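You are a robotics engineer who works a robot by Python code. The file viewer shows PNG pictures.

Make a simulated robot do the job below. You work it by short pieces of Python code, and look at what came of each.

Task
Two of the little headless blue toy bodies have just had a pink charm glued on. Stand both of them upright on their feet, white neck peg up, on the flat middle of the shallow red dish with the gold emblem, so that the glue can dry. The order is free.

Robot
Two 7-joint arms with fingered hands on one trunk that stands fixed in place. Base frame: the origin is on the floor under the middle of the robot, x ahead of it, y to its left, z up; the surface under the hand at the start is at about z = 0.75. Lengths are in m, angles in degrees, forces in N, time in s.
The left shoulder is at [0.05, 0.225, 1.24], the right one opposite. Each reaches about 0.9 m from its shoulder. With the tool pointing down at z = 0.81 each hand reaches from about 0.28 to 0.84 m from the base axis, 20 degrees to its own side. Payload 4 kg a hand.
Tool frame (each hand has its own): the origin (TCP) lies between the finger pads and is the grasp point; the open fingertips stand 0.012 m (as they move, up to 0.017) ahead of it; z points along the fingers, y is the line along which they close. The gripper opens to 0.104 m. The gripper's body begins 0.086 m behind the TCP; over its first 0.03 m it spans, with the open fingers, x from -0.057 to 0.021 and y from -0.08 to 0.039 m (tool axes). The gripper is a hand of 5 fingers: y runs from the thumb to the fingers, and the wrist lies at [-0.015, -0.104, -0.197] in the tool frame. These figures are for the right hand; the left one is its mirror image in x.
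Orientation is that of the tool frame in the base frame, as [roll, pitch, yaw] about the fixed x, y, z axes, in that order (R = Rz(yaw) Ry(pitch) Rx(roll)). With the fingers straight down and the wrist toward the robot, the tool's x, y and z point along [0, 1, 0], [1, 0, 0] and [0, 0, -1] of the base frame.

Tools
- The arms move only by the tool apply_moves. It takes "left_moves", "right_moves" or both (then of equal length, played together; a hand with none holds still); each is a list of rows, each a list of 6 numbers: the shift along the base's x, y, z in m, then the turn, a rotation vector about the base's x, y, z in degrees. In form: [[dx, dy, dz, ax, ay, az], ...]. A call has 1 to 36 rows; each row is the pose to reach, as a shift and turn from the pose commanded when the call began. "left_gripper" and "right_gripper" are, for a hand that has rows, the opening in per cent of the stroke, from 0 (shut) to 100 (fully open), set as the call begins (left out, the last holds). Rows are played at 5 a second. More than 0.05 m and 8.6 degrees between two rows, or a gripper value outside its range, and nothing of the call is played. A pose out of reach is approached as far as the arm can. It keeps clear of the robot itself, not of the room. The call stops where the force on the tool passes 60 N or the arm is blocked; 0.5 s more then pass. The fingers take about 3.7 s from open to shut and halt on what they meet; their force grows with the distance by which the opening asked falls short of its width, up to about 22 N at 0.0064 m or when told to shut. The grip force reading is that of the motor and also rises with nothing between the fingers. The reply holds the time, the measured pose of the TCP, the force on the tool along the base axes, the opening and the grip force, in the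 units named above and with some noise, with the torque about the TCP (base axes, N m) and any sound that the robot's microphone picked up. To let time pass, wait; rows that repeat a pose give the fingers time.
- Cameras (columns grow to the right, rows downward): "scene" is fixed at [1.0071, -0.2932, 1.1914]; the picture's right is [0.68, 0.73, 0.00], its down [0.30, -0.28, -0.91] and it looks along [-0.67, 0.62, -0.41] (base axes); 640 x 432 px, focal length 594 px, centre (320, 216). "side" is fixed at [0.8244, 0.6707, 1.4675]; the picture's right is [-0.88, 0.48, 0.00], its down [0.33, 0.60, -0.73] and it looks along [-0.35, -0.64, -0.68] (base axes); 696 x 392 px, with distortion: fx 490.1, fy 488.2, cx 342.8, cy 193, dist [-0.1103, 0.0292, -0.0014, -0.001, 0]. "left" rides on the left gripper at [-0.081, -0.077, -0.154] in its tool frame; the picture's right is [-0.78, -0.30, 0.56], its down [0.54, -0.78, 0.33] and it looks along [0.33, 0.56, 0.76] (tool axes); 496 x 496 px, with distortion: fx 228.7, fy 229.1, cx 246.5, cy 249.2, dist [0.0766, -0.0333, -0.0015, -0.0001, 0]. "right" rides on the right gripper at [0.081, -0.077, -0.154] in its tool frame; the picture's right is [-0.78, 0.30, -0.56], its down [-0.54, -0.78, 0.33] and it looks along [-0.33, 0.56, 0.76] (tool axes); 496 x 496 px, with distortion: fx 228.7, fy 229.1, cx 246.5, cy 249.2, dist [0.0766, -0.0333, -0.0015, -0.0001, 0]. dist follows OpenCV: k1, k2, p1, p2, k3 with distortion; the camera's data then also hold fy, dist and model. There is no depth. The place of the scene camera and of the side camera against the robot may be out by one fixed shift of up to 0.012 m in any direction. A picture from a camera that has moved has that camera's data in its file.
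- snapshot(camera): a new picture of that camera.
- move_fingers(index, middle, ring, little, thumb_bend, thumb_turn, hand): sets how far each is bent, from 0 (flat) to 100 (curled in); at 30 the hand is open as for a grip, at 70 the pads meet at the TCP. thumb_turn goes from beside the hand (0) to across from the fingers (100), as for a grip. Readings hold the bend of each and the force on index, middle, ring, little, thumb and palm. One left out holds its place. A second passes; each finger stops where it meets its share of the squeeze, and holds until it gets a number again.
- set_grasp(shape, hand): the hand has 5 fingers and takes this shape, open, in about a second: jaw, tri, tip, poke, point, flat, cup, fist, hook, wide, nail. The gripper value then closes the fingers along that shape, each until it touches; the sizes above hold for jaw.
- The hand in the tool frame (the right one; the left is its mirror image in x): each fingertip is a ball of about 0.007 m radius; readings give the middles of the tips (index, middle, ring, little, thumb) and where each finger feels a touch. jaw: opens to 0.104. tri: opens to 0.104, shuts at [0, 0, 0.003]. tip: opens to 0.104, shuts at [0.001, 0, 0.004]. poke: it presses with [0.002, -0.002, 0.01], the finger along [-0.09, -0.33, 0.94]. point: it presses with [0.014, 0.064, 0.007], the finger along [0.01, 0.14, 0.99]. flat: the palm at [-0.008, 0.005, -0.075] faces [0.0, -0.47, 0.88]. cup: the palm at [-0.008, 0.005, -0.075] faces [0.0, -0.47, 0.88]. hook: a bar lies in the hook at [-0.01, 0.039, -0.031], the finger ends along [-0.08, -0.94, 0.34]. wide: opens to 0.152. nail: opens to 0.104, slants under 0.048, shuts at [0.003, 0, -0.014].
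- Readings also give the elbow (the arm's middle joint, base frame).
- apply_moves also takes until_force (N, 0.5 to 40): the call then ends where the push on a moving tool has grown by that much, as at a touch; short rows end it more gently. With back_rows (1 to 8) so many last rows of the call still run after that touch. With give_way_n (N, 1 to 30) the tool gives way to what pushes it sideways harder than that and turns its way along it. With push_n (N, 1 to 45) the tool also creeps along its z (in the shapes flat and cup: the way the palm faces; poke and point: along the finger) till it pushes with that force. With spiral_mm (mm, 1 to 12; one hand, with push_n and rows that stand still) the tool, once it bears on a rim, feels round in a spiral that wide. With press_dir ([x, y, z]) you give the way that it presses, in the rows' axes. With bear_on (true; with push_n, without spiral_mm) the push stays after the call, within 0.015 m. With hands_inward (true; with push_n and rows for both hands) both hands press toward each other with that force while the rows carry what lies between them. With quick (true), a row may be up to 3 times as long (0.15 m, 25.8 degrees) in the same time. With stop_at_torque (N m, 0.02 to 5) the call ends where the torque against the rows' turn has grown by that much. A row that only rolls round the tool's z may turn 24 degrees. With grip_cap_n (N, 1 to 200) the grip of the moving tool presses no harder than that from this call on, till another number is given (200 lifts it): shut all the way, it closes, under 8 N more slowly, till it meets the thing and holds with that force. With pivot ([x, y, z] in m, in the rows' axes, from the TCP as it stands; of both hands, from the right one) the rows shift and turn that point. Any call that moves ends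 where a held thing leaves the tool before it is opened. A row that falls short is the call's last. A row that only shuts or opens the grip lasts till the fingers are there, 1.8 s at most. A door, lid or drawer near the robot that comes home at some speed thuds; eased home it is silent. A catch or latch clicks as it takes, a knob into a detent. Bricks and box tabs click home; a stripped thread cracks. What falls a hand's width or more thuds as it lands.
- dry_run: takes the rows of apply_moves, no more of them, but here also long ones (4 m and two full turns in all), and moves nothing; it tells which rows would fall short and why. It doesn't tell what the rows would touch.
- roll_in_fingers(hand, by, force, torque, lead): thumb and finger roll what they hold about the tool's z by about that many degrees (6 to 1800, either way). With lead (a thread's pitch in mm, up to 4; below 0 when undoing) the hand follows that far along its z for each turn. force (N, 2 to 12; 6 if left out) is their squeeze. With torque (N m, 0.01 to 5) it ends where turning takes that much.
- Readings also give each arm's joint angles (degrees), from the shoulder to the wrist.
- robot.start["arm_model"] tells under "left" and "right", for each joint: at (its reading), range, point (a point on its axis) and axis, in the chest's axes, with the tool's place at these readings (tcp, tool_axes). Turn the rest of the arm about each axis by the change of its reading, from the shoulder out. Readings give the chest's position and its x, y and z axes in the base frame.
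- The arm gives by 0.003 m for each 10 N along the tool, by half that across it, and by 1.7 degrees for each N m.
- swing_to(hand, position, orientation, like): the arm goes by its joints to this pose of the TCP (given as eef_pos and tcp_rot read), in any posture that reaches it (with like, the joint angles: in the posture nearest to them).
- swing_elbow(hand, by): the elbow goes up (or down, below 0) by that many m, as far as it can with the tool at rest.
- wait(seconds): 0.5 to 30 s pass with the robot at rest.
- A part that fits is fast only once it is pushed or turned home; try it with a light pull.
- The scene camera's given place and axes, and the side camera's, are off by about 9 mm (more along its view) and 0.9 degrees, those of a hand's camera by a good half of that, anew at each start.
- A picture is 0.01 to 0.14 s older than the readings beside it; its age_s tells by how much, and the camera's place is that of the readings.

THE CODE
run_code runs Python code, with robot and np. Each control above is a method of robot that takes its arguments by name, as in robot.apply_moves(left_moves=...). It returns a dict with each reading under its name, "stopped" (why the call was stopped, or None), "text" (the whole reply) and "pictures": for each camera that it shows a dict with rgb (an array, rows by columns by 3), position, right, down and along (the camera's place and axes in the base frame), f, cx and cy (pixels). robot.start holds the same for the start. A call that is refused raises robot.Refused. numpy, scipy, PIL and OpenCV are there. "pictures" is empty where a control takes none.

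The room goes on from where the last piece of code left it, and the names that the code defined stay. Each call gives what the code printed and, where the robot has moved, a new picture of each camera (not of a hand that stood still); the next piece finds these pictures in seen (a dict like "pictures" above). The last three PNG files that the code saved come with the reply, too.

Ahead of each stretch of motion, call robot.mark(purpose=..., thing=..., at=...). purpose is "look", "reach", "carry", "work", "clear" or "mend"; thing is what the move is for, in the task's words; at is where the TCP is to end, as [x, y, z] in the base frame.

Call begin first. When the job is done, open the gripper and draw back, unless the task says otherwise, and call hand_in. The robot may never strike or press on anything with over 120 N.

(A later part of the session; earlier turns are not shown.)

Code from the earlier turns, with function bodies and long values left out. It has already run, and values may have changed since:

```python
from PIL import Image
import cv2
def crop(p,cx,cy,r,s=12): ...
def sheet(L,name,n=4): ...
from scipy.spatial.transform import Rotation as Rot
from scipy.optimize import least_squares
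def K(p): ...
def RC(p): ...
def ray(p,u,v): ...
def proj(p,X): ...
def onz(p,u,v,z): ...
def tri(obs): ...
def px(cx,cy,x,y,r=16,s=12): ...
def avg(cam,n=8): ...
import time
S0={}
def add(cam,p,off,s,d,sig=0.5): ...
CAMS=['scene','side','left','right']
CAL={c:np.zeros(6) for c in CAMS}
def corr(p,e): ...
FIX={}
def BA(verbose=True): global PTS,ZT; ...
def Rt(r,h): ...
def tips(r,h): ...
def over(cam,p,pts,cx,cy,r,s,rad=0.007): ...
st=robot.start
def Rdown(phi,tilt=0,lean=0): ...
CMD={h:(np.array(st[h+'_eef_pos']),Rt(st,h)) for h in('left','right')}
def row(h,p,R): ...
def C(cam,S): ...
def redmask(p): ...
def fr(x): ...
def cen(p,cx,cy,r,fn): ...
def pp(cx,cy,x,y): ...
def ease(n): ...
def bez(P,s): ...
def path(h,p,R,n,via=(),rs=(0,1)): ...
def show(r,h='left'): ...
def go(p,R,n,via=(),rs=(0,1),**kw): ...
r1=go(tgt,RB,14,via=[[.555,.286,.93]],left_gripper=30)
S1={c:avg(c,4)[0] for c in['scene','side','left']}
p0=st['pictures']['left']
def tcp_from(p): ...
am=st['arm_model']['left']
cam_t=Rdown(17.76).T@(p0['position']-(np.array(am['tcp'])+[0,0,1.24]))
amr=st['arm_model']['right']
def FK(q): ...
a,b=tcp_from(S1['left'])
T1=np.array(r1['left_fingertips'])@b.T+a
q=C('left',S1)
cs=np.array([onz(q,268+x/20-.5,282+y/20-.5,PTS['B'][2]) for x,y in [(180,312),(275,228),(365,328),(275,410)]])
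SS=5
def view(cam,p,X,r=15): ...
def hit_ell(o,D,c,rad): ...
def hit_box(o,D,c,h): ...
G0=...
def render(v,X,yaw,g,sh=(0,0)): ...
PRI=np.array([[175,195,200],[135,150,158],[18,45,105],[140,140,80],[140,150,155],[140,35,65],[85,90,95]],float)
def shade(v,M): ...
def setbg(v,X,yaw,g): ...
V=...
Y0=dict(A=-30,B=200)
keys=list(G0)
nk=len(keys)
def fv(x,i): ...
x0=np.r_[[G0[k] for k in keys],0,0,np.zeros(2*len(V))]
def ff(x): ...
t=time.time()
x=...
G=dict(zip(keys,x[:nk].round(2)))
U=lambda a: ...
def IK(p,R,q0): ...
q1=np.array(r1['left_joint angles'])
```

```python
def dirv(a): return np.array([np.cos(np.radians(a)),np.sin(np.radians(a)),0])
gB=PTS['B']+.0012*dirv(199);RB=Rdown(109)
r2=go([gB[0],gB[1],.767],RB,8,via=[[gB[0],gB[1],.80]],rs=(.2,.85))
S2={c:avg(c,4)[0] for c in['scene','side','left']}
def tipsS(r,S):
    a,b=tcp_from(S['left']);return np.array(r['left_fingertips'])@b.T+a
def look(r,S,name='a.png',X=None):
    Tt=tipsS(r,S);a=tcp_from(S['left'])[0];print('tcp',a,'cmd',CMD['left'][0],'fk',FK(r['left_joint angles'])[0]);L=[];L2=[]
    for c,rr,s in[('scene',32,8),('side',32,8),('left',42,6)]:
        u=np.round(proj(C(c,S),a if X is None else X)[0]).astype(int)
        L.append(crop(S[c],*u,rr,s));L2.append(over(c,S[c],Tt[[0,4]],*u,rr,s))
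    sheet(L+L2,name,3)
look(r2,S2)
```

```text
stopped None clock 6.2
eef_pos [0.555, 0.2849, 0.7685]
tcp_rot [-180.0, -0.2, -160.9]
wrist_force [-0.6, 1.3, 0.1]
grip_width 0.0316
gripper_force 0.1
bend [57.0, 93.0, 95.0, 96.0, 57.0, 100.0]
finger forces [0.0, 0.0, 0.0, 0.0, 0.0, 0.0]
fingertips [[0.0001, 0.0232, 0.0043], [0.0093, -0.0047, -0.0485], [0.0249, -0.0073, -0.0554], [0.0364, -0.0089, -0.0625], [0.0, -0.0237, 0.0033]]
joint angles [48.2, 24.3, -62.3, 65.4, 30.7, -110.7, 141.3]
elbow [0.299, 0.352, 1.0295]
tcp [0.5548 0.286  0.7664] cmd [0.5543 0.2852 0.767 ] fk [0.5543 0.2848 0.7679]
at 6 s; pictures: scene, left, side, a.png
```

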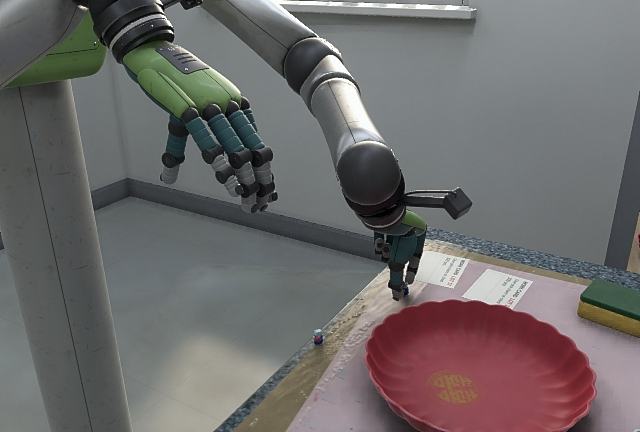

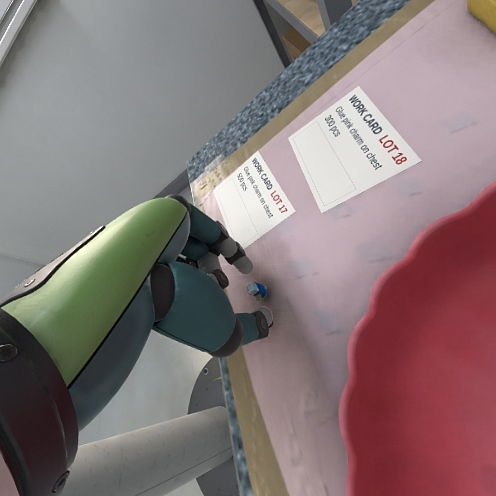

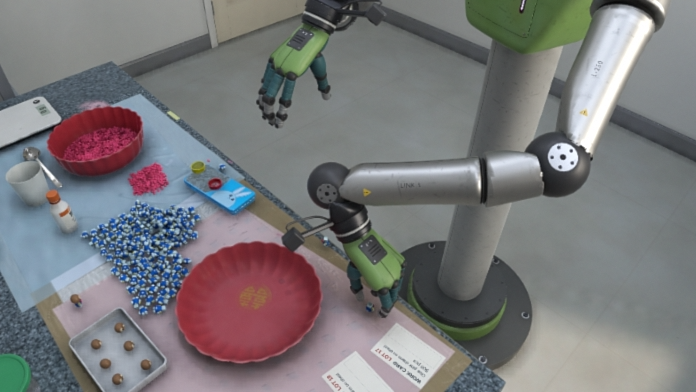

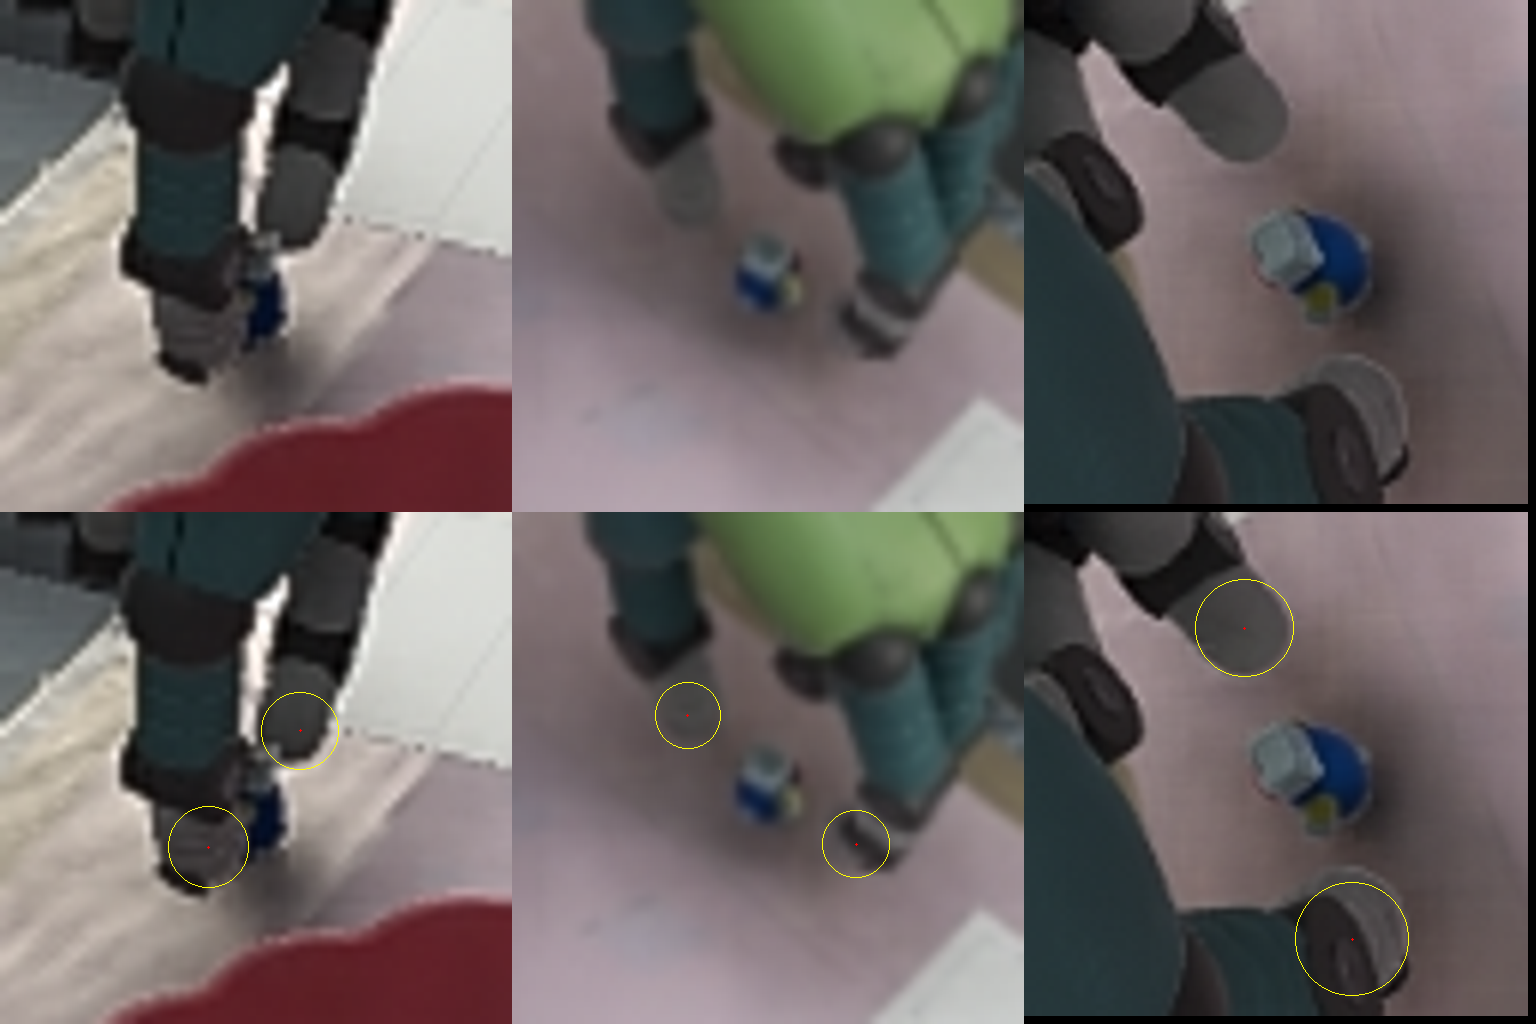

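```python
def refine_corners(p,q,names):
    # card corners from sub-pixel edge lines
    g=p['rgb'][...,1].astype(np.float32);out={}
    from scipy.ndimage import map_coordinates
    for card in names:
        cn=[card+k for k in('TL','TR','BR','BL')];lines=[]
        for i in range(4):
            A,B=PTS[cn[i]],PTS[cn[(i+1)%4]];u=proj(q,A+np.linspace(.08,.92,30)[:,None]*(B-A))
            tv=u[-1]-u[0];tv/=np.linalg.norm(tv);nv=np.array([-tv[1],tv[0]])
            if nv@(proj(q,np.mean([PTS[c] for c in cn],0))[0]-u[15])<0: nv=-nv
            s=np.arange(-3,3.01,.1);E=[]
            for w in u:
                pr=map_coordinates(g,[(w[1]+s*nv[1]),(w[0]+s*nv[0])],order=3);d=np.gradient(pr);k=d.argmax()
                if d[k]>1.2 and 3<k<len(s)-4: E.append(w+s[k]*nv)
            if len(E)<15: lines.append(None);continue
            Dn=np.array([RC(q)@ray(q,*e)[1] for e in E])
            for it in range(3):
                n=np.linalg.svd(Dn)[2][-1];e=np.abs(Dn@n);Dn=Dn[e<=np.percentile(e,88)]
            lines.append(n if np.median(e)*p['f']<.3 else None)
        for i in range(4):
            if lines[i] is not None and lines[i-1] is not None:
                d=np.cross(lines[i],lines[i-1]);d/=d[2];out[cn[i]]=proj(q,q['position']+RC(q).T@d)[0]
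    return out
c2=refine_corners(S2['left'],C('left',S2),['t17','t18'])
for n,u in c2.items(): print(n,u,u-proj(C('left',S2),PTS[n])[0])
def fit_toy(cam,S,X,yaw,r=12):
    v=view(cam,S[cam],X,r);x=np.zeros(3)
    def f(x):
        im,pr=shade(v,render(v,X,yaw+10*x[2],G,x[:2]));return np.r_[(im-v['img']).ravel()/25,pr.ravel()/25,x*[.3,.3,2]]
    for it in range(10):
        if it<5: setbg(v,X-(x[0]*v['R'][0]+x[1]*v['R'][1])*1e-3,yaw,G)
        r0=f(x);J=np.stack([(f(x+.2*e)-f(x-.2*e))/.4 for e in np.eye(3)],1);x=x-np.linalg.solve(J.T@J+np.eye(3),J.T@r0)
    Xn=X-(x[0]*v['R'][0]+x[1]*v['R'][1])*1e-3
    return proj(C(cam,S),Xn)[0],yaw+10*x[2],[U(v['img']),U(shade(v,render(v,X,yaw+10*x[2],G,x[:2]))[0])]
u2,yw,ims=fit_toy('left',S2,PTS['B'],199);print(u2,proj(C('left',S2),PTS['B']),yw)
u1,yw,ims1=fit_toy('left',S1,PTS['B'],199);print(u1,proj(C('left',S1),PTS['B']),yw)
sheet(ims+ims1,'a.png')
a,b=tcp_from(S2['left'])
for z in(.769,.770,.771,.772): print(z,b.T@(onz(C('left',S2),*u2,z)-a)*1e3)
uc=np.round(proj(C('side',S2),a)[0]).astype(int);us=np.round(proj(C('scene',S2),a)[0]).astype(int);ul=np.round(proj(C('left',S2),a)[0]).astype(int)
X,e=tri([(C('scene',S2),us[0]-32+292/8-.5,us[1]-32+216/8-.5),(C('left',S2),ul[0]-42+217/6-.5,ul[1]-42+117/6-.5)]);print('index',b.T@(X-a)*1e3,e)
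X,e=tri([(C('scene',S2),us[0]-32+202/8-.5,us[1]-32+335/8-.5),(C('side',S2),uc[0]-32+180/8-.5,uc[1]-32+198/8-.5),(C('left',S2),ul[0]-42+328/6-.5,ul[1]-42+412/6-.5)]);print('thumb',b.T@(X-a)*1e3,e)
```

```text
t17TL [257.4453 150.1351] [0.3688 0.1559]
t17TR [295.2742 210.7741] [ 0.0077 -0.8713]
t17BR [235.5014 254.2388] [-0.4832 -0.4622]
t17BL [212.2582 189.2369] [ 0.2536 -1.3777]
t18TL [358.1966  85.2838] [-0.2761 -0.2653]
t18TR [421.4863 160.2131] [-1.0448 -1.0193]
t18BR [320.8637 212.8558] [-0.5673 -1.0526]
t18BL [287.5416 137.5252] [-0.1052 -0.3269]
[249.6205 287.0283] [[249.0215 287.8232]] 202.44604100094327
[281.2249 297.9681] [[280.8446 297.6197]] 200.17482362792754
0.769 [-0.7052  0.3228 -2.6486]
0.77 [-1.2125 -0.1888 -3.6492]
0.771 [-1.7199 -0.7003 -4.6498]
0.772 [-2.2273 -1.2119 -5.6503]
index [ 1.4042 23.7078  4.6312] [array([0.3, 0.2]), array([-0.5,  0.2])]
thumb [  0.6698 -23.0985   3.2446] [array([ 0.5, -0.3]), array([0. , 0.7]), array([-1. ,  2.1])]
at 6 s; pictures: a.png
```

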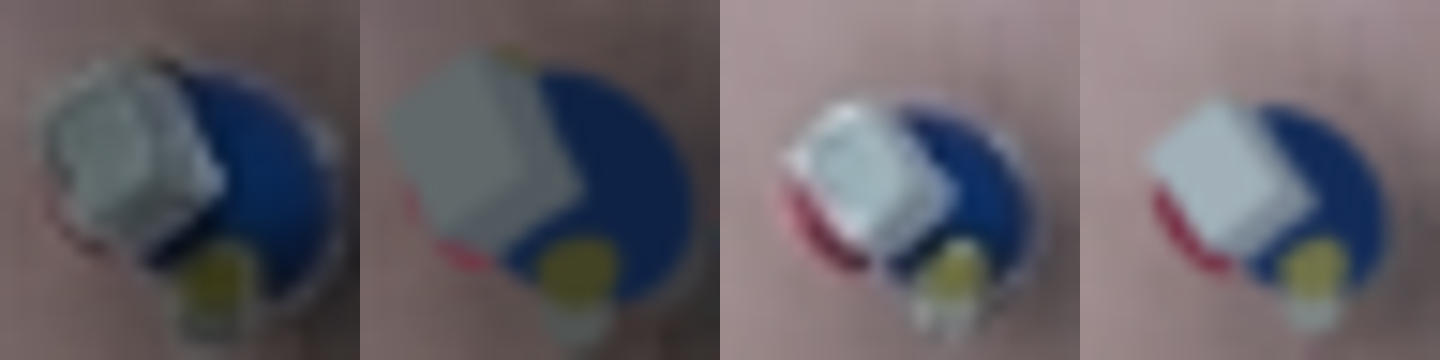

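```python
pg=CMD['left'][0]+[0,0,-.0035]-.0003*dirv(199)
rw=row('left',pg,RB)
r3=robot.apply_moves(left_moves=[rw]*6,left_gripper=0,grip_cap_n=3);CMD['left']=(pg,RB);show(r3);print(r3['text'][-900:])
S3={c:avg(c,3)[0] for c in['scene','side','left']}
look(r3,S3)
print({k:v for k,v in r3.items() if k.startswith('left')})
```

```text
stopped None clock 7.8
eef_pos [0.5543, 0.2854, 0.7657]
tcp_rot [-180.0, -0.2, -161.0]
wrist_force [-0.3, 0.3, 0.3]
grip_width 0.0113
gripper_force 3.3
bend [68.0, 96.0, 98.0, 98.0, 64.0, 100.0]
finger forces [2.9, 0.0, 0.0, 0.0, 3.1, 0.1]
fingertips [[-0.0013, 0.0092, 0.0041], [0.009, -0.0034, -0.0517], [0.0264, -0.0068, -0.0603], [0.0354, -0.0075, -0.0651], [0.0, -0.0153, 0.0028]]
joint angles [48.1, 24.1, -62.4, 64.9, 30.6, -110.3, 141.3]
elbow [0.3009, 0.3528, 1.0293]
.0085, 0.004]]
left_joint angles: [48.1, 24.1, -62.4, 64.9, 30.6, -110.3, 141.3]
left_elbow: [0.3009, 0.3528, 1.0293]
right_eef_pos: [0.5377, 0.0009, 0.99]
right_tcp_rot: [-179.9, -0.1, 107.7]
right_wrist_force: [-0.7, 0.4, 0.4]
right_mean force: [0.17, -0.14, -0.02]
right_wrist_torque: [-0.02, 0.0, 0.01]
right_grip_width: 0.1039
right_gripper_force: 0.1
right_shape: jaw
right_bend: [30.0, 30.0, 30.0, 30.0, 30.0, 97.0]
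right_finger forces: [0.0, 0.0, 0.0, 0.0, 0.0, 0.0]
right_fingertips: [[0.0059, 0.0578, 0.0031], [-0.0108, 0.059, 0.0039], [-0.0278, 0.058, -0.0003], [-0.0421, 0.0567, -0.0176], [0.0003, -0.0596, 0.0018]]
right_joint angles: [47.2, 14.4, -48.1, 107.6, 25.3, -95.5, 38.6]
right_elbow: [0.3124, -0.2992, 1.0185]
left joints allow a turn about the tool's z of: [140.0, -50.0]
chest position: [0.001, -0.0004, 1.2395]
chest axes: [[1.0, 0.0, 0.0], [0.0, 1.0, 0.0], [0.0, 0.0, 1.0]]
tcp [0.5544 0.2853 0.7653] cmd [0.5546 0.2853 0.7635] fk [0.5543 0.2848 0.765 ]
{'left_eef_pos': [0.5543, 0.2854, 0.7657], 'left_tcp_rot': [-180.0, -0.2, -161.0], 'left_wrist_force': [-0.3, 0.3, 0.3], 'left_mean force': [0.03, 0.15, 0.05], 'left_wrist_torque': [0.02, -0.01, -0.01], 'left_grip_width': 0.0113, 'left_gripper_force': 3.3, 'left_shape': 'tip', 'left_bend': [68.0, 96.0, 98.0, 98.0, 64.0, 100.0], 'left_finger forces': [2.9, 0.0, 0.0, 0.0, 3.1, 0.1], 'left_fingertips': [[-0.0013, 0.0092, 0.0041], [0.009, -0.0034, -0.0517], [0.0264, -0.0068, -0.0603], [0.0354, -0.0075, -0.0651], [0.0, -0.0153, 0.0028]], 'left_touch': [[-0.0002, 0.0038, 0.0059], None, None, None, [0.0011, -0.0085, 0.004]], 'left_joint angles': [48.1, 24.1, -62.4, 64.9, 30.6, -110.3, 141.3], 'left_elbow': [0.3009, 0.3528, 1.0293], "left joints allow a turn about the tool's z of": [140.0, -50.0]}
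at 8 s; pictures: scene, left, side, a.png
```

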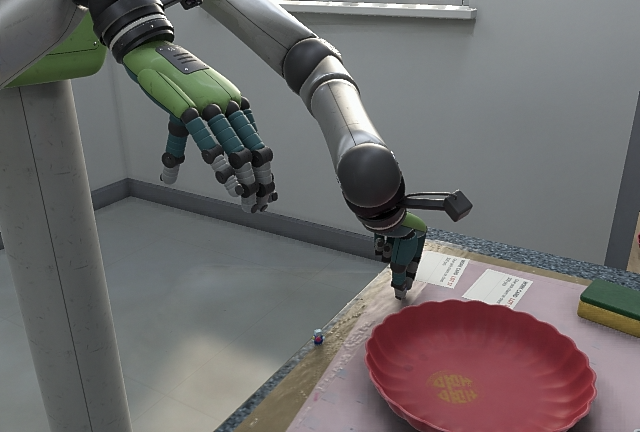

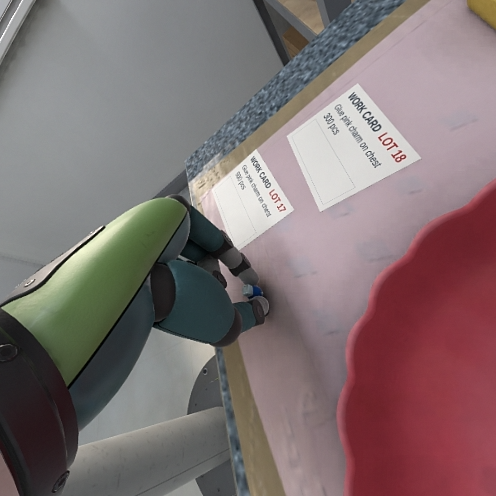

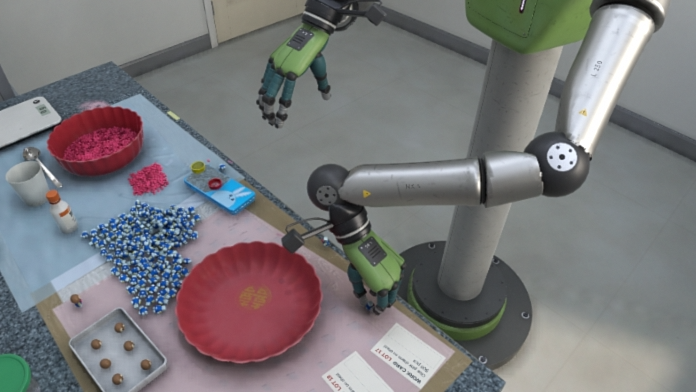

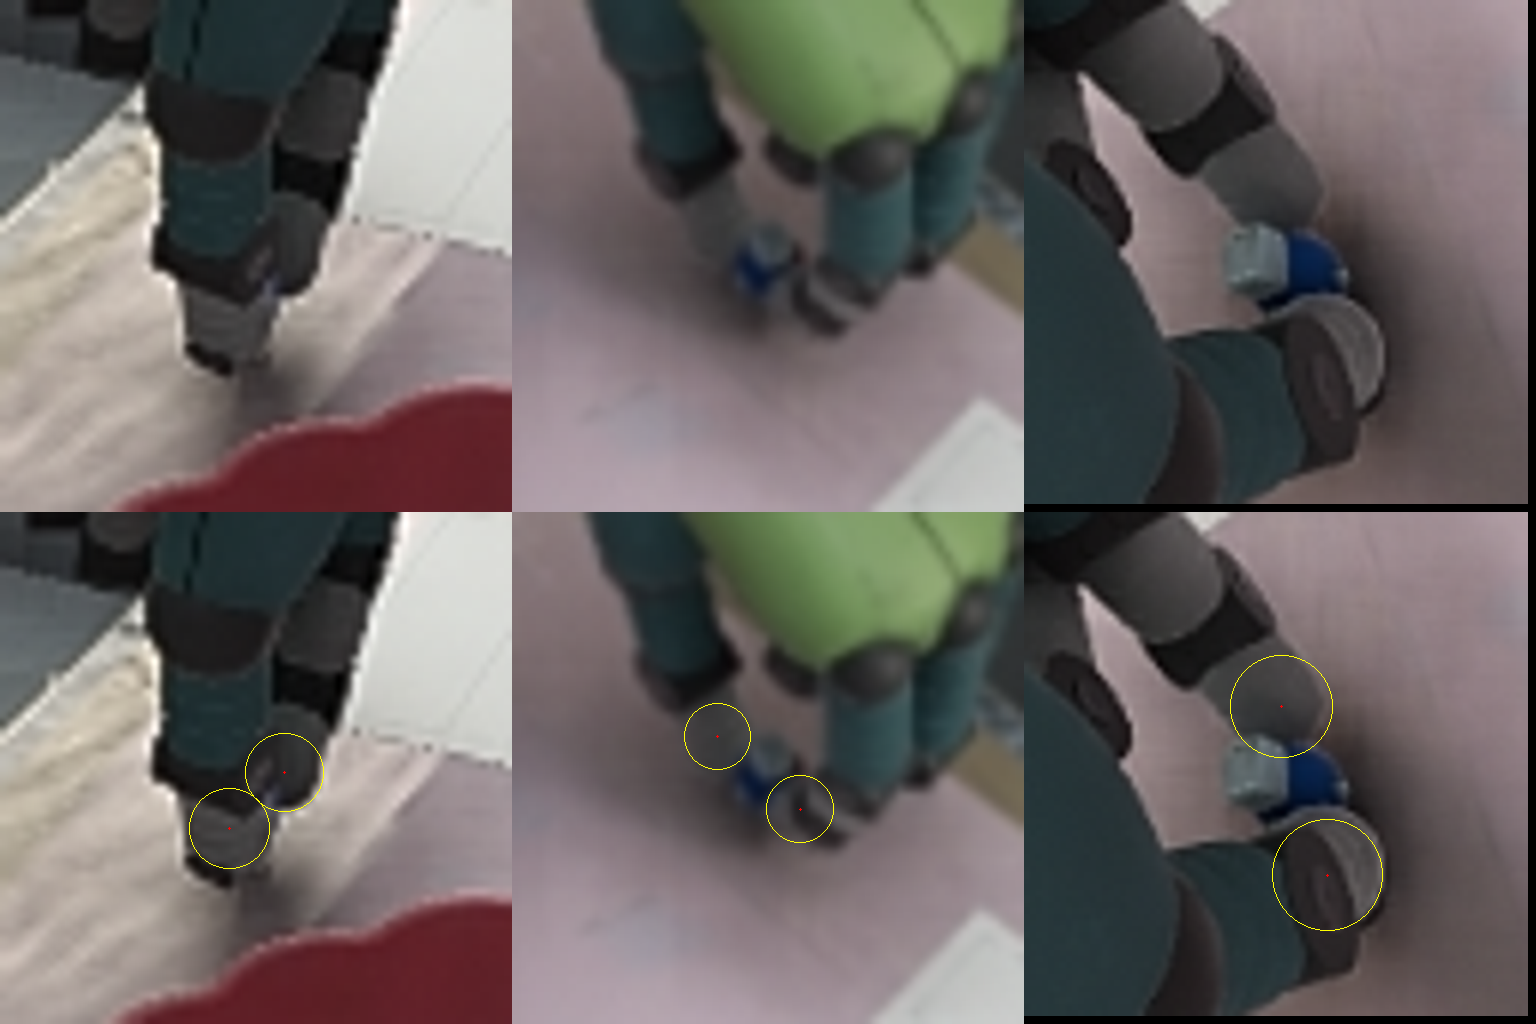

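```python
sheet([crop(S2['left'],256,291,16,22),crop(S3['left'],256,291,16,22),crop(S2['side'],369,306,11,32),crop(S3['side'],369,306,11,32)],'a.png',2)
im=np.array(Image.open('a.png')).astype(float);Image.fromarray(np.clip(255*(im/170)**.8,0,255).astype(np.uint8)).save('a.png')
```

```text
at 8 s; pictures: a.png
```

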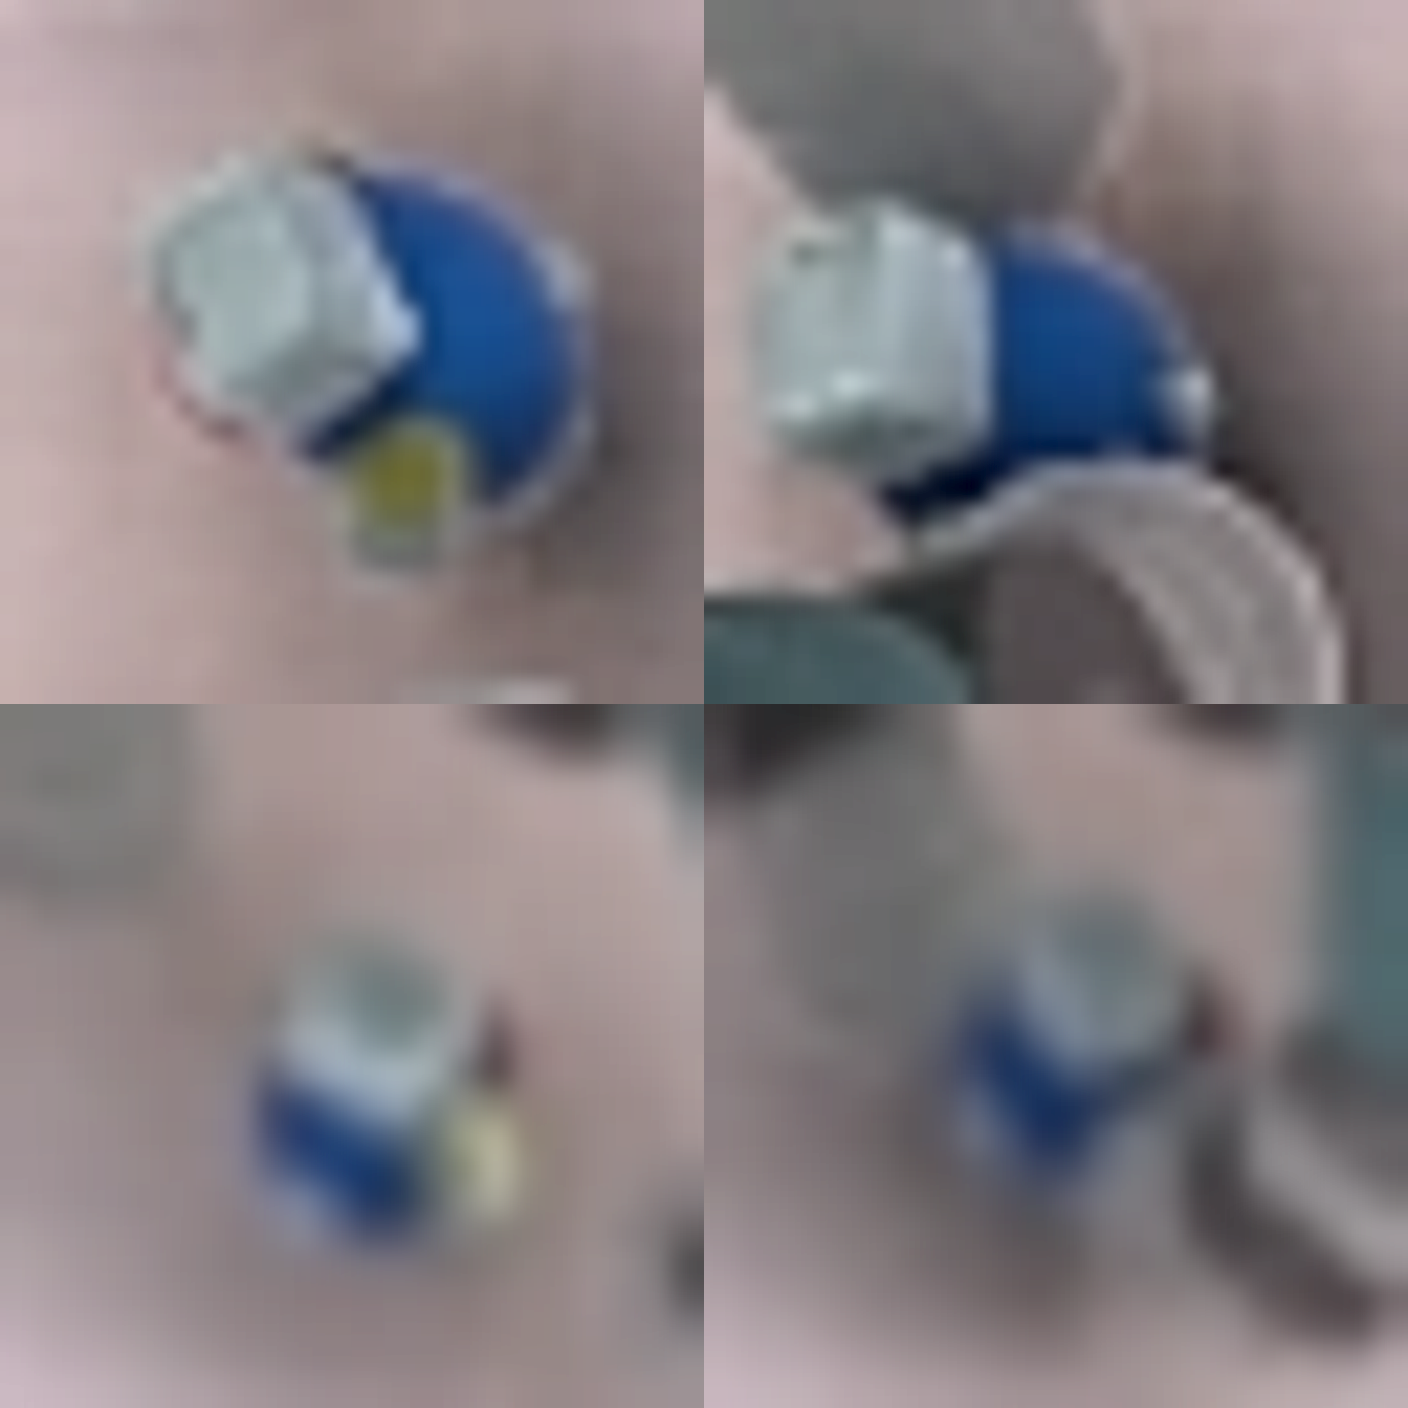

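```python
def hit_poly(o,D,N,dd):
    den=D@N.T;t=(dd-N@o)/np.where(np.abs(den)<1e-9,1e-9,den)
    tn=np.where(den<0,t,-np.inf);tf=np.where(den>0,t,np.inf).min(1);a=tn.max(1)
    return np.where(a<tf,a,np.inf),tn.argmax(1)
NL=12
PRI2=np.array([[175,195,200],[135,150,158],[135,150,158],[135,150,158],[18,45,105],[15,30,75],[140,140,80],[140,150,155],[140,35,65],[85,90,95],[140,150,160]],float)
def render2(v,X,R,g,sh=(0,0)):
    o=((v['o']-X)*1e3+sh[0]*v['R'][0]+sh[1]*v['R'][1])@R;D=v['D']@R;A=np.array;k=g['tp']/6
    tb,ax=hit_poly(o,D,A([[0,0,1],[1,0,k],[-1,0,k],[0,1,k],[0,-1,k],[0,0,-1.]]),A([0,g['px'],g['px'],g['py'],g['py'],g['ph']]))
    two=lambda x,y,z,r:np.minimum(hit_ell(o,D,A([x,y,z]),r),hit_ell(o,D,A([x,-y,z]),r))
    I=np.inf;e3=np.ones(3)
    Ts=[np.full(len(D),1e9),np.where(ax==0,tb,I),np.where(ax==1,tb,I),np.where(ax==2,tb,I),np.where(ax>2,tb,I),hit_ell(o,D,A([g['tx'],0,g['tz']]),A([g['ta'],g['tb'],g['tc']])),hit_ell(o,D,A([g['tx'],0,g['uz']]),A([g['ua'],g['ub'],3])),two(g['yx'],g['yy'],g['yz'],e3*g['yr']),two(g['hx'],g['hy'],g['hz'],e3*g['hr']),hit_ell(o,D,A([g['cx'],g['cy'],g['cz']]),A([1.4,g['cr'],g['cr']])),two(g['fx'],g['fy'],g['fz'],A([g['fa'],2.5,2])),hit_ell(o,D,A([g['lx'],0,g['lz']]),e3*1.6)]
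    lab=np.argmin(Ts,0);n=2*v['r']
    return np.stack([cv2.GaussianBlur((lab==k).reshape(n*SS,n*SS).astype(np.float32),(0,0),v['blur']*SS).reshape(n,SS,n,SS).mean((1,3)) for k in range(NL)],-1)
def shade2(v,M):
    w=v.get('w',np.ones(M.shape[:2]))[...,None];P_=PRI2*v.get('gain',1)
    y=((v['img']-M[...,:1]*v['bg'])*w).reshape(-1,3);A=(M[...,1:]*w).reshape(-1,NL-1);lam=2.
    c=np.linalg.solve(A.T@A+lam*np.eye(NL-1),A.T@y+lam*P_);im=(M[...,:1]*v['bg']+M[...,1:]@c)*w+(1-w)*v['img']
    return im,np.r_[(im-v['img']).ravel(),np.sqrt(lam)*(c-P_).ravel()]/(20*v.get('gain',1))
Rz=lambda a:Rot.from_euler('z',a,degrees=True).as_matrix()
def GN(f,x,n,h=.2):
    for it in range(n):
        r0=f(x);J=np.stack([(f(x+h*e)-f(x-h*e))/(2*h) for e in np.eye(len(x))],1);x=x-np.linalg.solve(J.T@J+np.eye(len(x)),J.T@r0)
    return x,f(x)@f(x),np.sqrt(np.diag(np.linalg.inv(J.T@J+1e-6*np.eye(len(x)))))
V=V[:8]
for c in('left','side'):
    v=view(c,S2[c],PTS['B']);v['gain']=.6;setbg(v,PTS['B'],200,G);V.append(('B',v))
G1=dict(G,tp=.3,uz=-9,ua=4.5,ub=5.5,lx=-5,lz=-15.5);keys=list(G1);nk=len(keys);Y0=dict(A=-27,B=200)
def fv(x,i):
    n,v=V[i];return shade2(v,render2(v,PTS[n],Rz(Y0[n]+10*x[nk+'AB'.index(n)]),dict(zip(keys,x[:nk])),x[nk+2+2*i:nk+4+2*i]))
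x0=np.r_[[G1[k] for k in keys],0,0,np.zeros(2*len(V))]
x,c_,sd=GN(lambda x:np.concatenate([fv(x,i)[1] for i in range(len(V))]+[(x-x0)*1.5]),x0.copy(),6)
G2=dict(zip(keys,x[:nk].round(2)));YA,YB=Y0['A']+10*x[nk],Y0['B']+10*x[nk+1];print({k:float(v) for k,v in G2.items()},YA,YB,x[nk+2:]);xm=x
ims=[U(V[8][1]['img']*1.6),U(fv(x,8)[0]*1.6),U(V[9][1]['img']*1.6),U(fv(x,9)[0]*1.6)]
def setbg2(v,X,R,sh=(0,0)):
    M=render2(v,X,R,G2,sh);m=cv2.dilate((M[...,0]<.8).astype(np.uint8),np.ones((3,3),np.uint8))*(v.get('w',1)>.5)
    v['bg']=cv2.inpaint(v['img'].astype(np.uint8),m.astype(np.uint8),2,cv2.INPAINT_NS).astype(float)
def occl(v,cam,S,X,polys):
    u=np.round(proj(C(cam,S),X-[0,0,.01])[0]).astype(int);r=v['r'];m=np.ones((2*r*8,2*r*8),np.uint8)
    for pl in polys: cv2.fillPoly(m,[np.round((np.array(pl)-(u-r))*8).astype(np.int32)],0)
    v['w']=m.reshape(2*r,8,2*r,8).min((1,3)).astype(float)
THUMB=np.array([(-100,590),(150,570),(215,535),(290,500),(370,465),(470,460),(560,500),(640,600),(660,900),(-100,900)])/22+[240,275]
vl=view('left',S3['left'],PTS['B']);vl['gain']=.6;occl(vl,'left',S3,PTS['B'],[THUMB])
vs=view('side',S3['side'],PTS['B']);vs['gain']=.45;occl(vs,'side',S3,PTS['B'],[np.array([(400,430),(480,380),(600,330),(900,300),(900,800),(500,750),(390,520)])/32+[358,295]])
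shs=xm[nk+2+18:nk+2+20]
def pose(x): return PTS['B']+x[:3]*1e-3,Rot.from_rotvec([x[3]*8,x[4]*8,0],degrees=True).as_matrix()@Rz(YB+x[5]*10)
def f3(x):
    X,R=pose(x);return np.r_[shade2(vl,render2(vl,X,R,G2,x[6:8]))[1],shade2(vs,render2(vs,X,R,G2,shs))[1],x[6:8]/.7]
for ini in([0,-2,0,0,0,-2,0,0],[-1,-3,0,0,-2,-2,0,0],[0,-2,0,-1,-1,-2,0,0]):
    x=np.array(ini,float)
    for k in range(4):
        setbg2(vl,*pose(x),x[6:8]);setbg2(vs,*pose(x),shs);x,c_,sd=GN(f3,x,5)
    X3,R3=pose(x);print(x,c_,sd,'up',R3[:,2],'up in tool',RB.T@R3[:,2])
ims+=[U(vl['img']*1.6),U(1.6*shade2(vl,render2(vl,X3,R3,G2,x[6:8]))[0]),U(vs['img']*1.6),U(1.6*shade2(vs,render2(vs,X3,R3,G2,shs))[0])]
sheet(ims,'a.png');x3=x
```

```text
{'px': 3.18, 'py': 3.65, 'ph': 5.95, 'tx': -0.09, 'tz': -12.05, 'ta': 5.36, 'tb': 6.2, 'tc': 8.13, 'yx': 0.29, 'yy': 5.38, 'yz': -8.97, 'yr': 2.34, 'hx': 2.47, 'hy': 6.84, 'hz': -10.55, 'hr': 1.83, 'cx': 5.34, 'cy': -1.48, 'cz': -8.19, 'cr': 3.6, 'fx': 0.23, 'fy': 3.01, 'fz': -19.09, 'fa': 2.96, 'tp': 0.13, 'uz': -9.0, 'ua': 4.5, 'ub': 5.78, 'lx': -5.12, 'lz': -14.61} -26.371350594459873 201.39997356078564 [ 0.2029 -0.3439 -0.1501 -0.8092 -0.2906 -0.3626  0.8028 -0.3027  0.5933 -0.0078 -0.4266  0.1996 -0.4148 -0.8209 -0.3091 -0.3485 -0.4661  0.5345
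  0.3643 -0.2644]
[-1.2811 -2.4419 -1.3334 -1.255   1.1991 -1.8854  0.1353  1.2455] 1367.547291369654 [0.1335 0.204  0.1509 0.0541 0.0445 0.0614 0.1064 0.2202] up [0.1658 0.1735 0.9708] up in tool [-0.2132  0.1101 -0.9708]
[-3.4628 -3.6211 -2.6515 -0.904  -0.6848 -2.2292 -1.6127  2.7098] 1709.484768576378 [0.1634 0.2267 0.2075 0.0575 0.0677 0.0913 0.1287 0.2528] up [-0.0952  0.1257  0.9875] up in tool [ 0.0491  0.1498 -0.9875]
[-1.672  -3.278  -2.5382 -1.1733  1.2324 -1.9391  0.5477  2.341 ] 1353.8450409671677 [0.1402 0.1987 0.1474 0.0499 0.0445 0.0647 0.0999 0.2173] up [0.1705 0.1623 0.9719] up in tool [-0.214   0.098  -0.9719]
at 8 s; pictures: a.png
```

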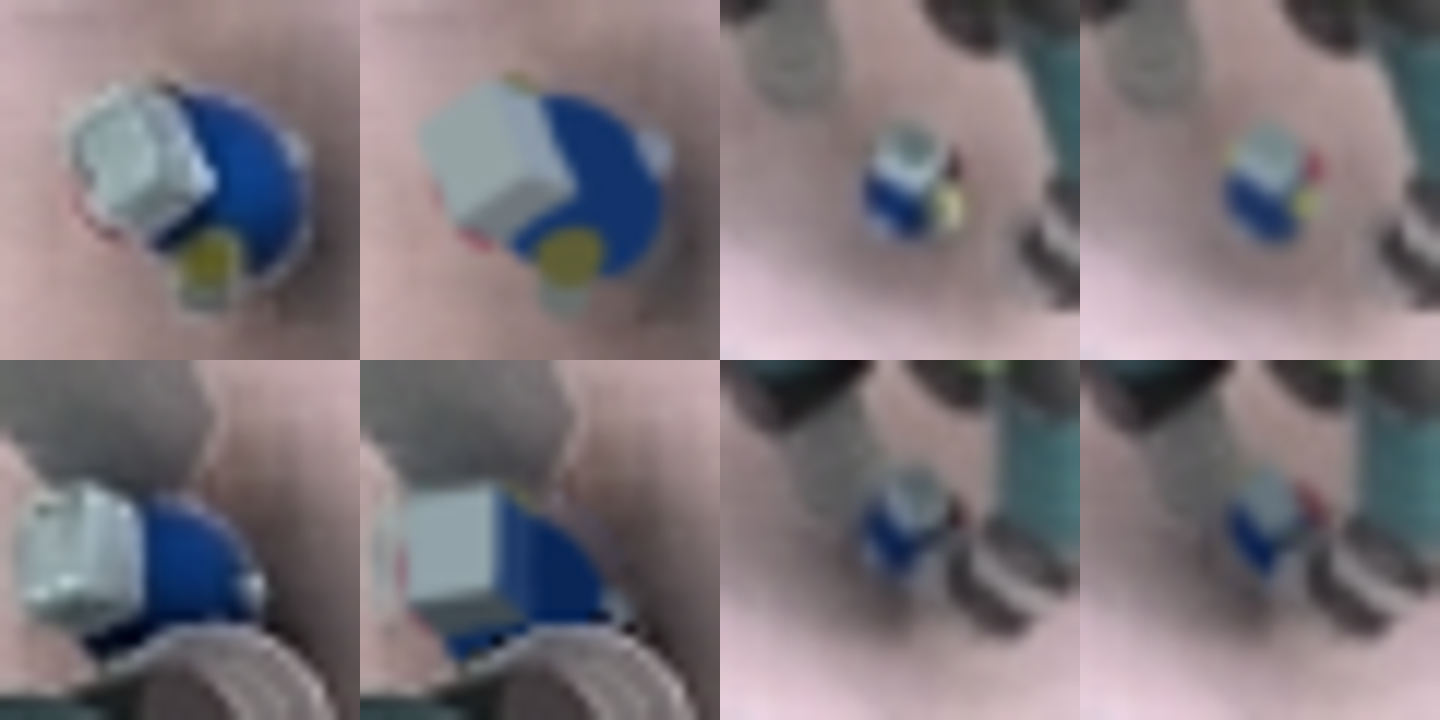

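```python
def shade2(v,M):
    w=v.get('w',np.ones(M.shape[:2]))[...,None];P_=v.get('pri',PRI2*v.get('gain',1))
    y=((v['img']-M[...,:1]*v['bg'])*w).reshape(-1,3);A=(M[...,1:]*w).reshape(-1,NL-1);lam=v.get('lam',2.)
    c=np.linalg.solve(A.T@A+lam*np.eye(NL-1),A.T@y+lam*P_);im=(M[...,:1]*v['bg']+M[...,1:]@c)*w+(1-w)*v['img'];v['c']=c
    return im,np.r_[(im-v['img']).ravel(),np.sqrt(lam)*(c-P_).ravel()]/(20*v.get('gain',1))
fv(xm,8);fv(xm,9);print(V[8][1]['c'].round(),V[9][1]['c'].round())
vl['pri']=V[8][1]['c']*1.1;vl['lam']=40;vs['pri']=V[9][1]['c']*.7;vs['lam']=10
w0=vl['w'].copy()
TOY=np.array([(45,280),(95,225),(190,200),(290,225),(370,225),(460,290),(515,380),(500,460),(370,465),(210,535),(150,490),(60,430)])/22+[240,275]
occl(vl,'left',S3,PTS['B'],[THUMB,TOY]);m=(1-vl['w']).astype(np.uint8);vl['w']=w0
vl['bg']=cv2.inpaint(vl['img'].astype(np.uint8),m,2,cv2.INPAINT_NS).astype(float)
res=[]
for ini in([-1,-2,0,0,0,-2,0,0],[-2,-3,0,0,-1,-2,0,0],[-2,-2,0,-1,-1,-2,0,0]):
    x=np.array(ini,float)
    for k in range(4):
        setbg2(vs,*pose(x),shs);x,c_,sd=GN(f3,x,5)
    X3,R3=pose(x);print(x,c_,'up',R3[:,2],'up in tool',RB.T@R3[:,2]);res.append((c_,x))
x=x3=min(res,key=lambda a:a[0])[1];X3,R3=pose(x)
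sheet([U(vl['img']*1.6),U(1.6*shade2(vl,render2(vl,X3,R3,G2,x[6:8]))[0]),U(vs['img']*1.6),U(1.6*shade2(vs,render2(vs,X3,R3,G2,shs))[0])],'a.png')
L=lambda x,y:(240+x/22-.5,275+y/22-.5);Sd=lambda x,y:(358+x/32-.5,295+(y-704)/32-.5)
for S,a1,a2,b1,b2 in[(S2,(245,285),(385,990),(570,280),(300,1215)),(S3,(122,320),(405,950),(480,395),(270,1115))]:
    t1=tri([(C('left',S),*L(*a1)),(C('side',S),*Sd(*a2))]);t2=tri([(C('left',S),*L(*b1)),(C('side',S),*Sd(*b2))]);print(t1,t2,(t1[0]-t2[0])*1e3)
```

```text
[[ 94. 102. 104.]
 [ 81.  90.  95.]
 [ 88.  97. 106.]
 [ 70.  75.  79.]
 [ 12.  32.  67.]
 [  9.  18.  45.]
 [ 59.  59.  34.]
 [ 66.  70.  69.]
 [ 83.  22.  38.]
 [ 51.  50.  54.]
 [ 77.  82.  95.]] [[ 74.  84.  86.]
 [ 81.  90.  95.]
 [ 94. 103. 113.]
 [ 89. 102. 102.]
 [ 17.  31.  60.]
 [  9.  18.  45.]
 [ 93.  93.  59.]
 [ 85.  91.  91.]
 [ 69.  19.  32.]
 [ 56.  56.  56.]
 [ 86.  92. 100.]]
[-1.9204 -1.0911  1.6976 -1.0254 -0.6369 -0.9837  0.8372 -0.776 ] 1249.7897218447793 up [-0.0885  0.1425  0.9858] up in tool [ 0.0373  0.1635 -0.9858]
[-2.4677 -1.8302  0.4377 -1.0638 -0.6988 -0.9877  1.0842  0.2929] 1231.9242209574454 up [-0.0971  0.1478  0.9842] up in tool [ 0.0437  0.1713 -0.9842]
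[-2.0713 -1.3655  1.3923 -1.0739 -0.6483 -1.0296  0.8774 -0.3616] 1251.5097187590973 up [-0.0901  0.1492  0.9847] up in tool [ 0.0366  0.1704 -0.9847]
(array([0.5563, 0.2856, 0.7701]), [array([-0.7,  0.2]), array([-0.2,  0.3])]) (array([0.5618, 0.2878, 0.7561]), [array([-0.4,  0.1]), array([-0.1,  0.1])]) [-5.5332 -2.1802 13.9911]
(array([0.5534, 0.284 , 0.7712]), [array([ 0.6, -0.2]), array([ 0.2, -0.2])]) (array([0.5602, 0.2826, 0.7585]), [array([ 0.5, -0.1]), array([ 0.2, -0.2])]) [-6.7869  1.408  12.6924]
at 8 s; pictures: a.png
```

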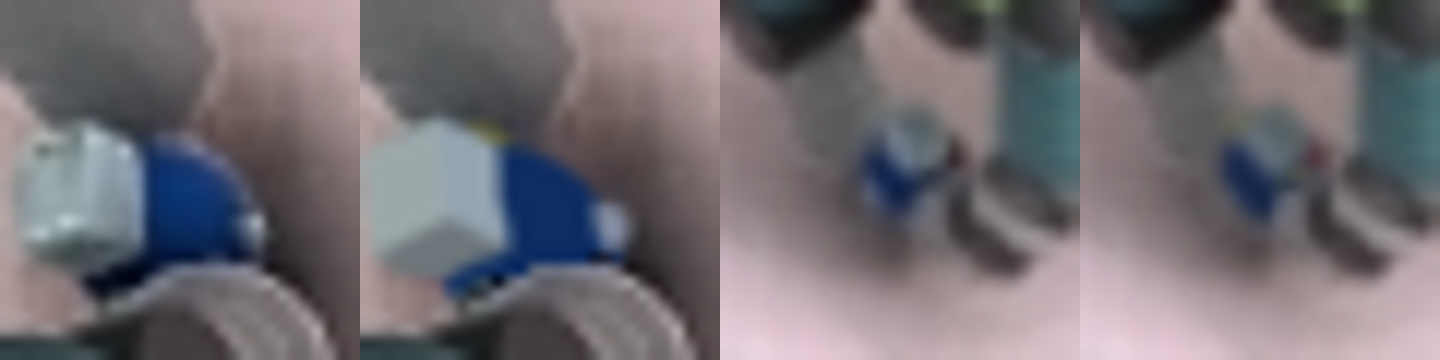

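```python
def level(up):
    up=np.array(up)/np.linalg.norm(up);a=np.cross(up,[0,0,-1]);return Rot.from_rotvec(a/np.linalg.norm(a)*np.arcsin(np.linalg.norm(a))).as_matrix()
RP=Rdown(38)@level([.05,.13,-.99]);pB=np.array([.746,.171,.784])
via=[CMD['left'][0]+[0,0,.10],[pB[0],pB[1],.87]]
pr=CMD['right'][0]+[-.04,-.20,0]
n=20;lr=path('left',pB,RP,n,via,rs=(.08,.95));rr=path('right',pr,CMD['right'][1],14);rr+=[rr[-1]]*(n-14)
d=robot.dry_run(left_moves=lr,right_moves=rr)['text'];print(d);assert 'every row' in d
robot.mark(purpose='carry',thing='first blue toy body with a pink charm',at=[pB[0],pB[1],.768])
r4=robot.apply_moves(left_moves=lr,right_moves=rr);show(r4);print(r4.get('left_touch'))
CMD['left']=(pB,RP);CMD['right']=(pr,CMD['right'][1])
S4={c:avg(c,4)[0] for c in['scene','side','left']}
look(r4,S4)
```

```text
every row is in reach
left fingertips at the last pose, as now bent (base frame): [[0.755, 0.176, 0.782], [0.734, 0.169, 0.836], [0.721, 0.179, 0.844], [0.713, 0.186, 0.85], [0.735, 0.162, 0.78]]
right fingertips at the last pose, as now bent (base frame): [[0.551, -0.177, 0.987], [0.557, -0.193, 0.986], [0.562, -0.209, 0.99], [0.565, -0.224, 1.009], [0.441, -0.218, 0.988]]
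stopped None clock 12.2
eef_pos [0.7462, 0.1716, 0.784]
tcp_rot [172.4, -3.0, 128.2]
wrist_force [0.5, 0.0, 0.1]
grip_width 0.0058
gripper_force 2.8
bend [65.0, 97.0, 99.0, 100.0, 66.0, 100.0]
finger forces [2.4, 0.1, 0.0, 0.1, 2.4, 0.1]
fingertips [[-0.0006, 0.0094, 0.0056], [0.0091, -0.0045, -0.0532], [0.0244, -0.006, -0.0611], [0.0368, -0.0075, -0.0664], [0.0002, -0.0139, 0.0033]]
joint angles [62.6, 4.0, -80.3, 31.8, 20.8, -62.7, 86.0]
elbow [0.3615, 0.2273, 1.0791]
[[0.0001, 0.0043, 0.0066], None, None, None, [0.0007, -0.0083, 0.0048]]
tcp [0.7484 0.1713 0.7836] cmd [0.746 0.171 0.784] fk [0.7474 0.1711 0.7842]
at 12 s; pictures: scene, right, left, side, a.png
```

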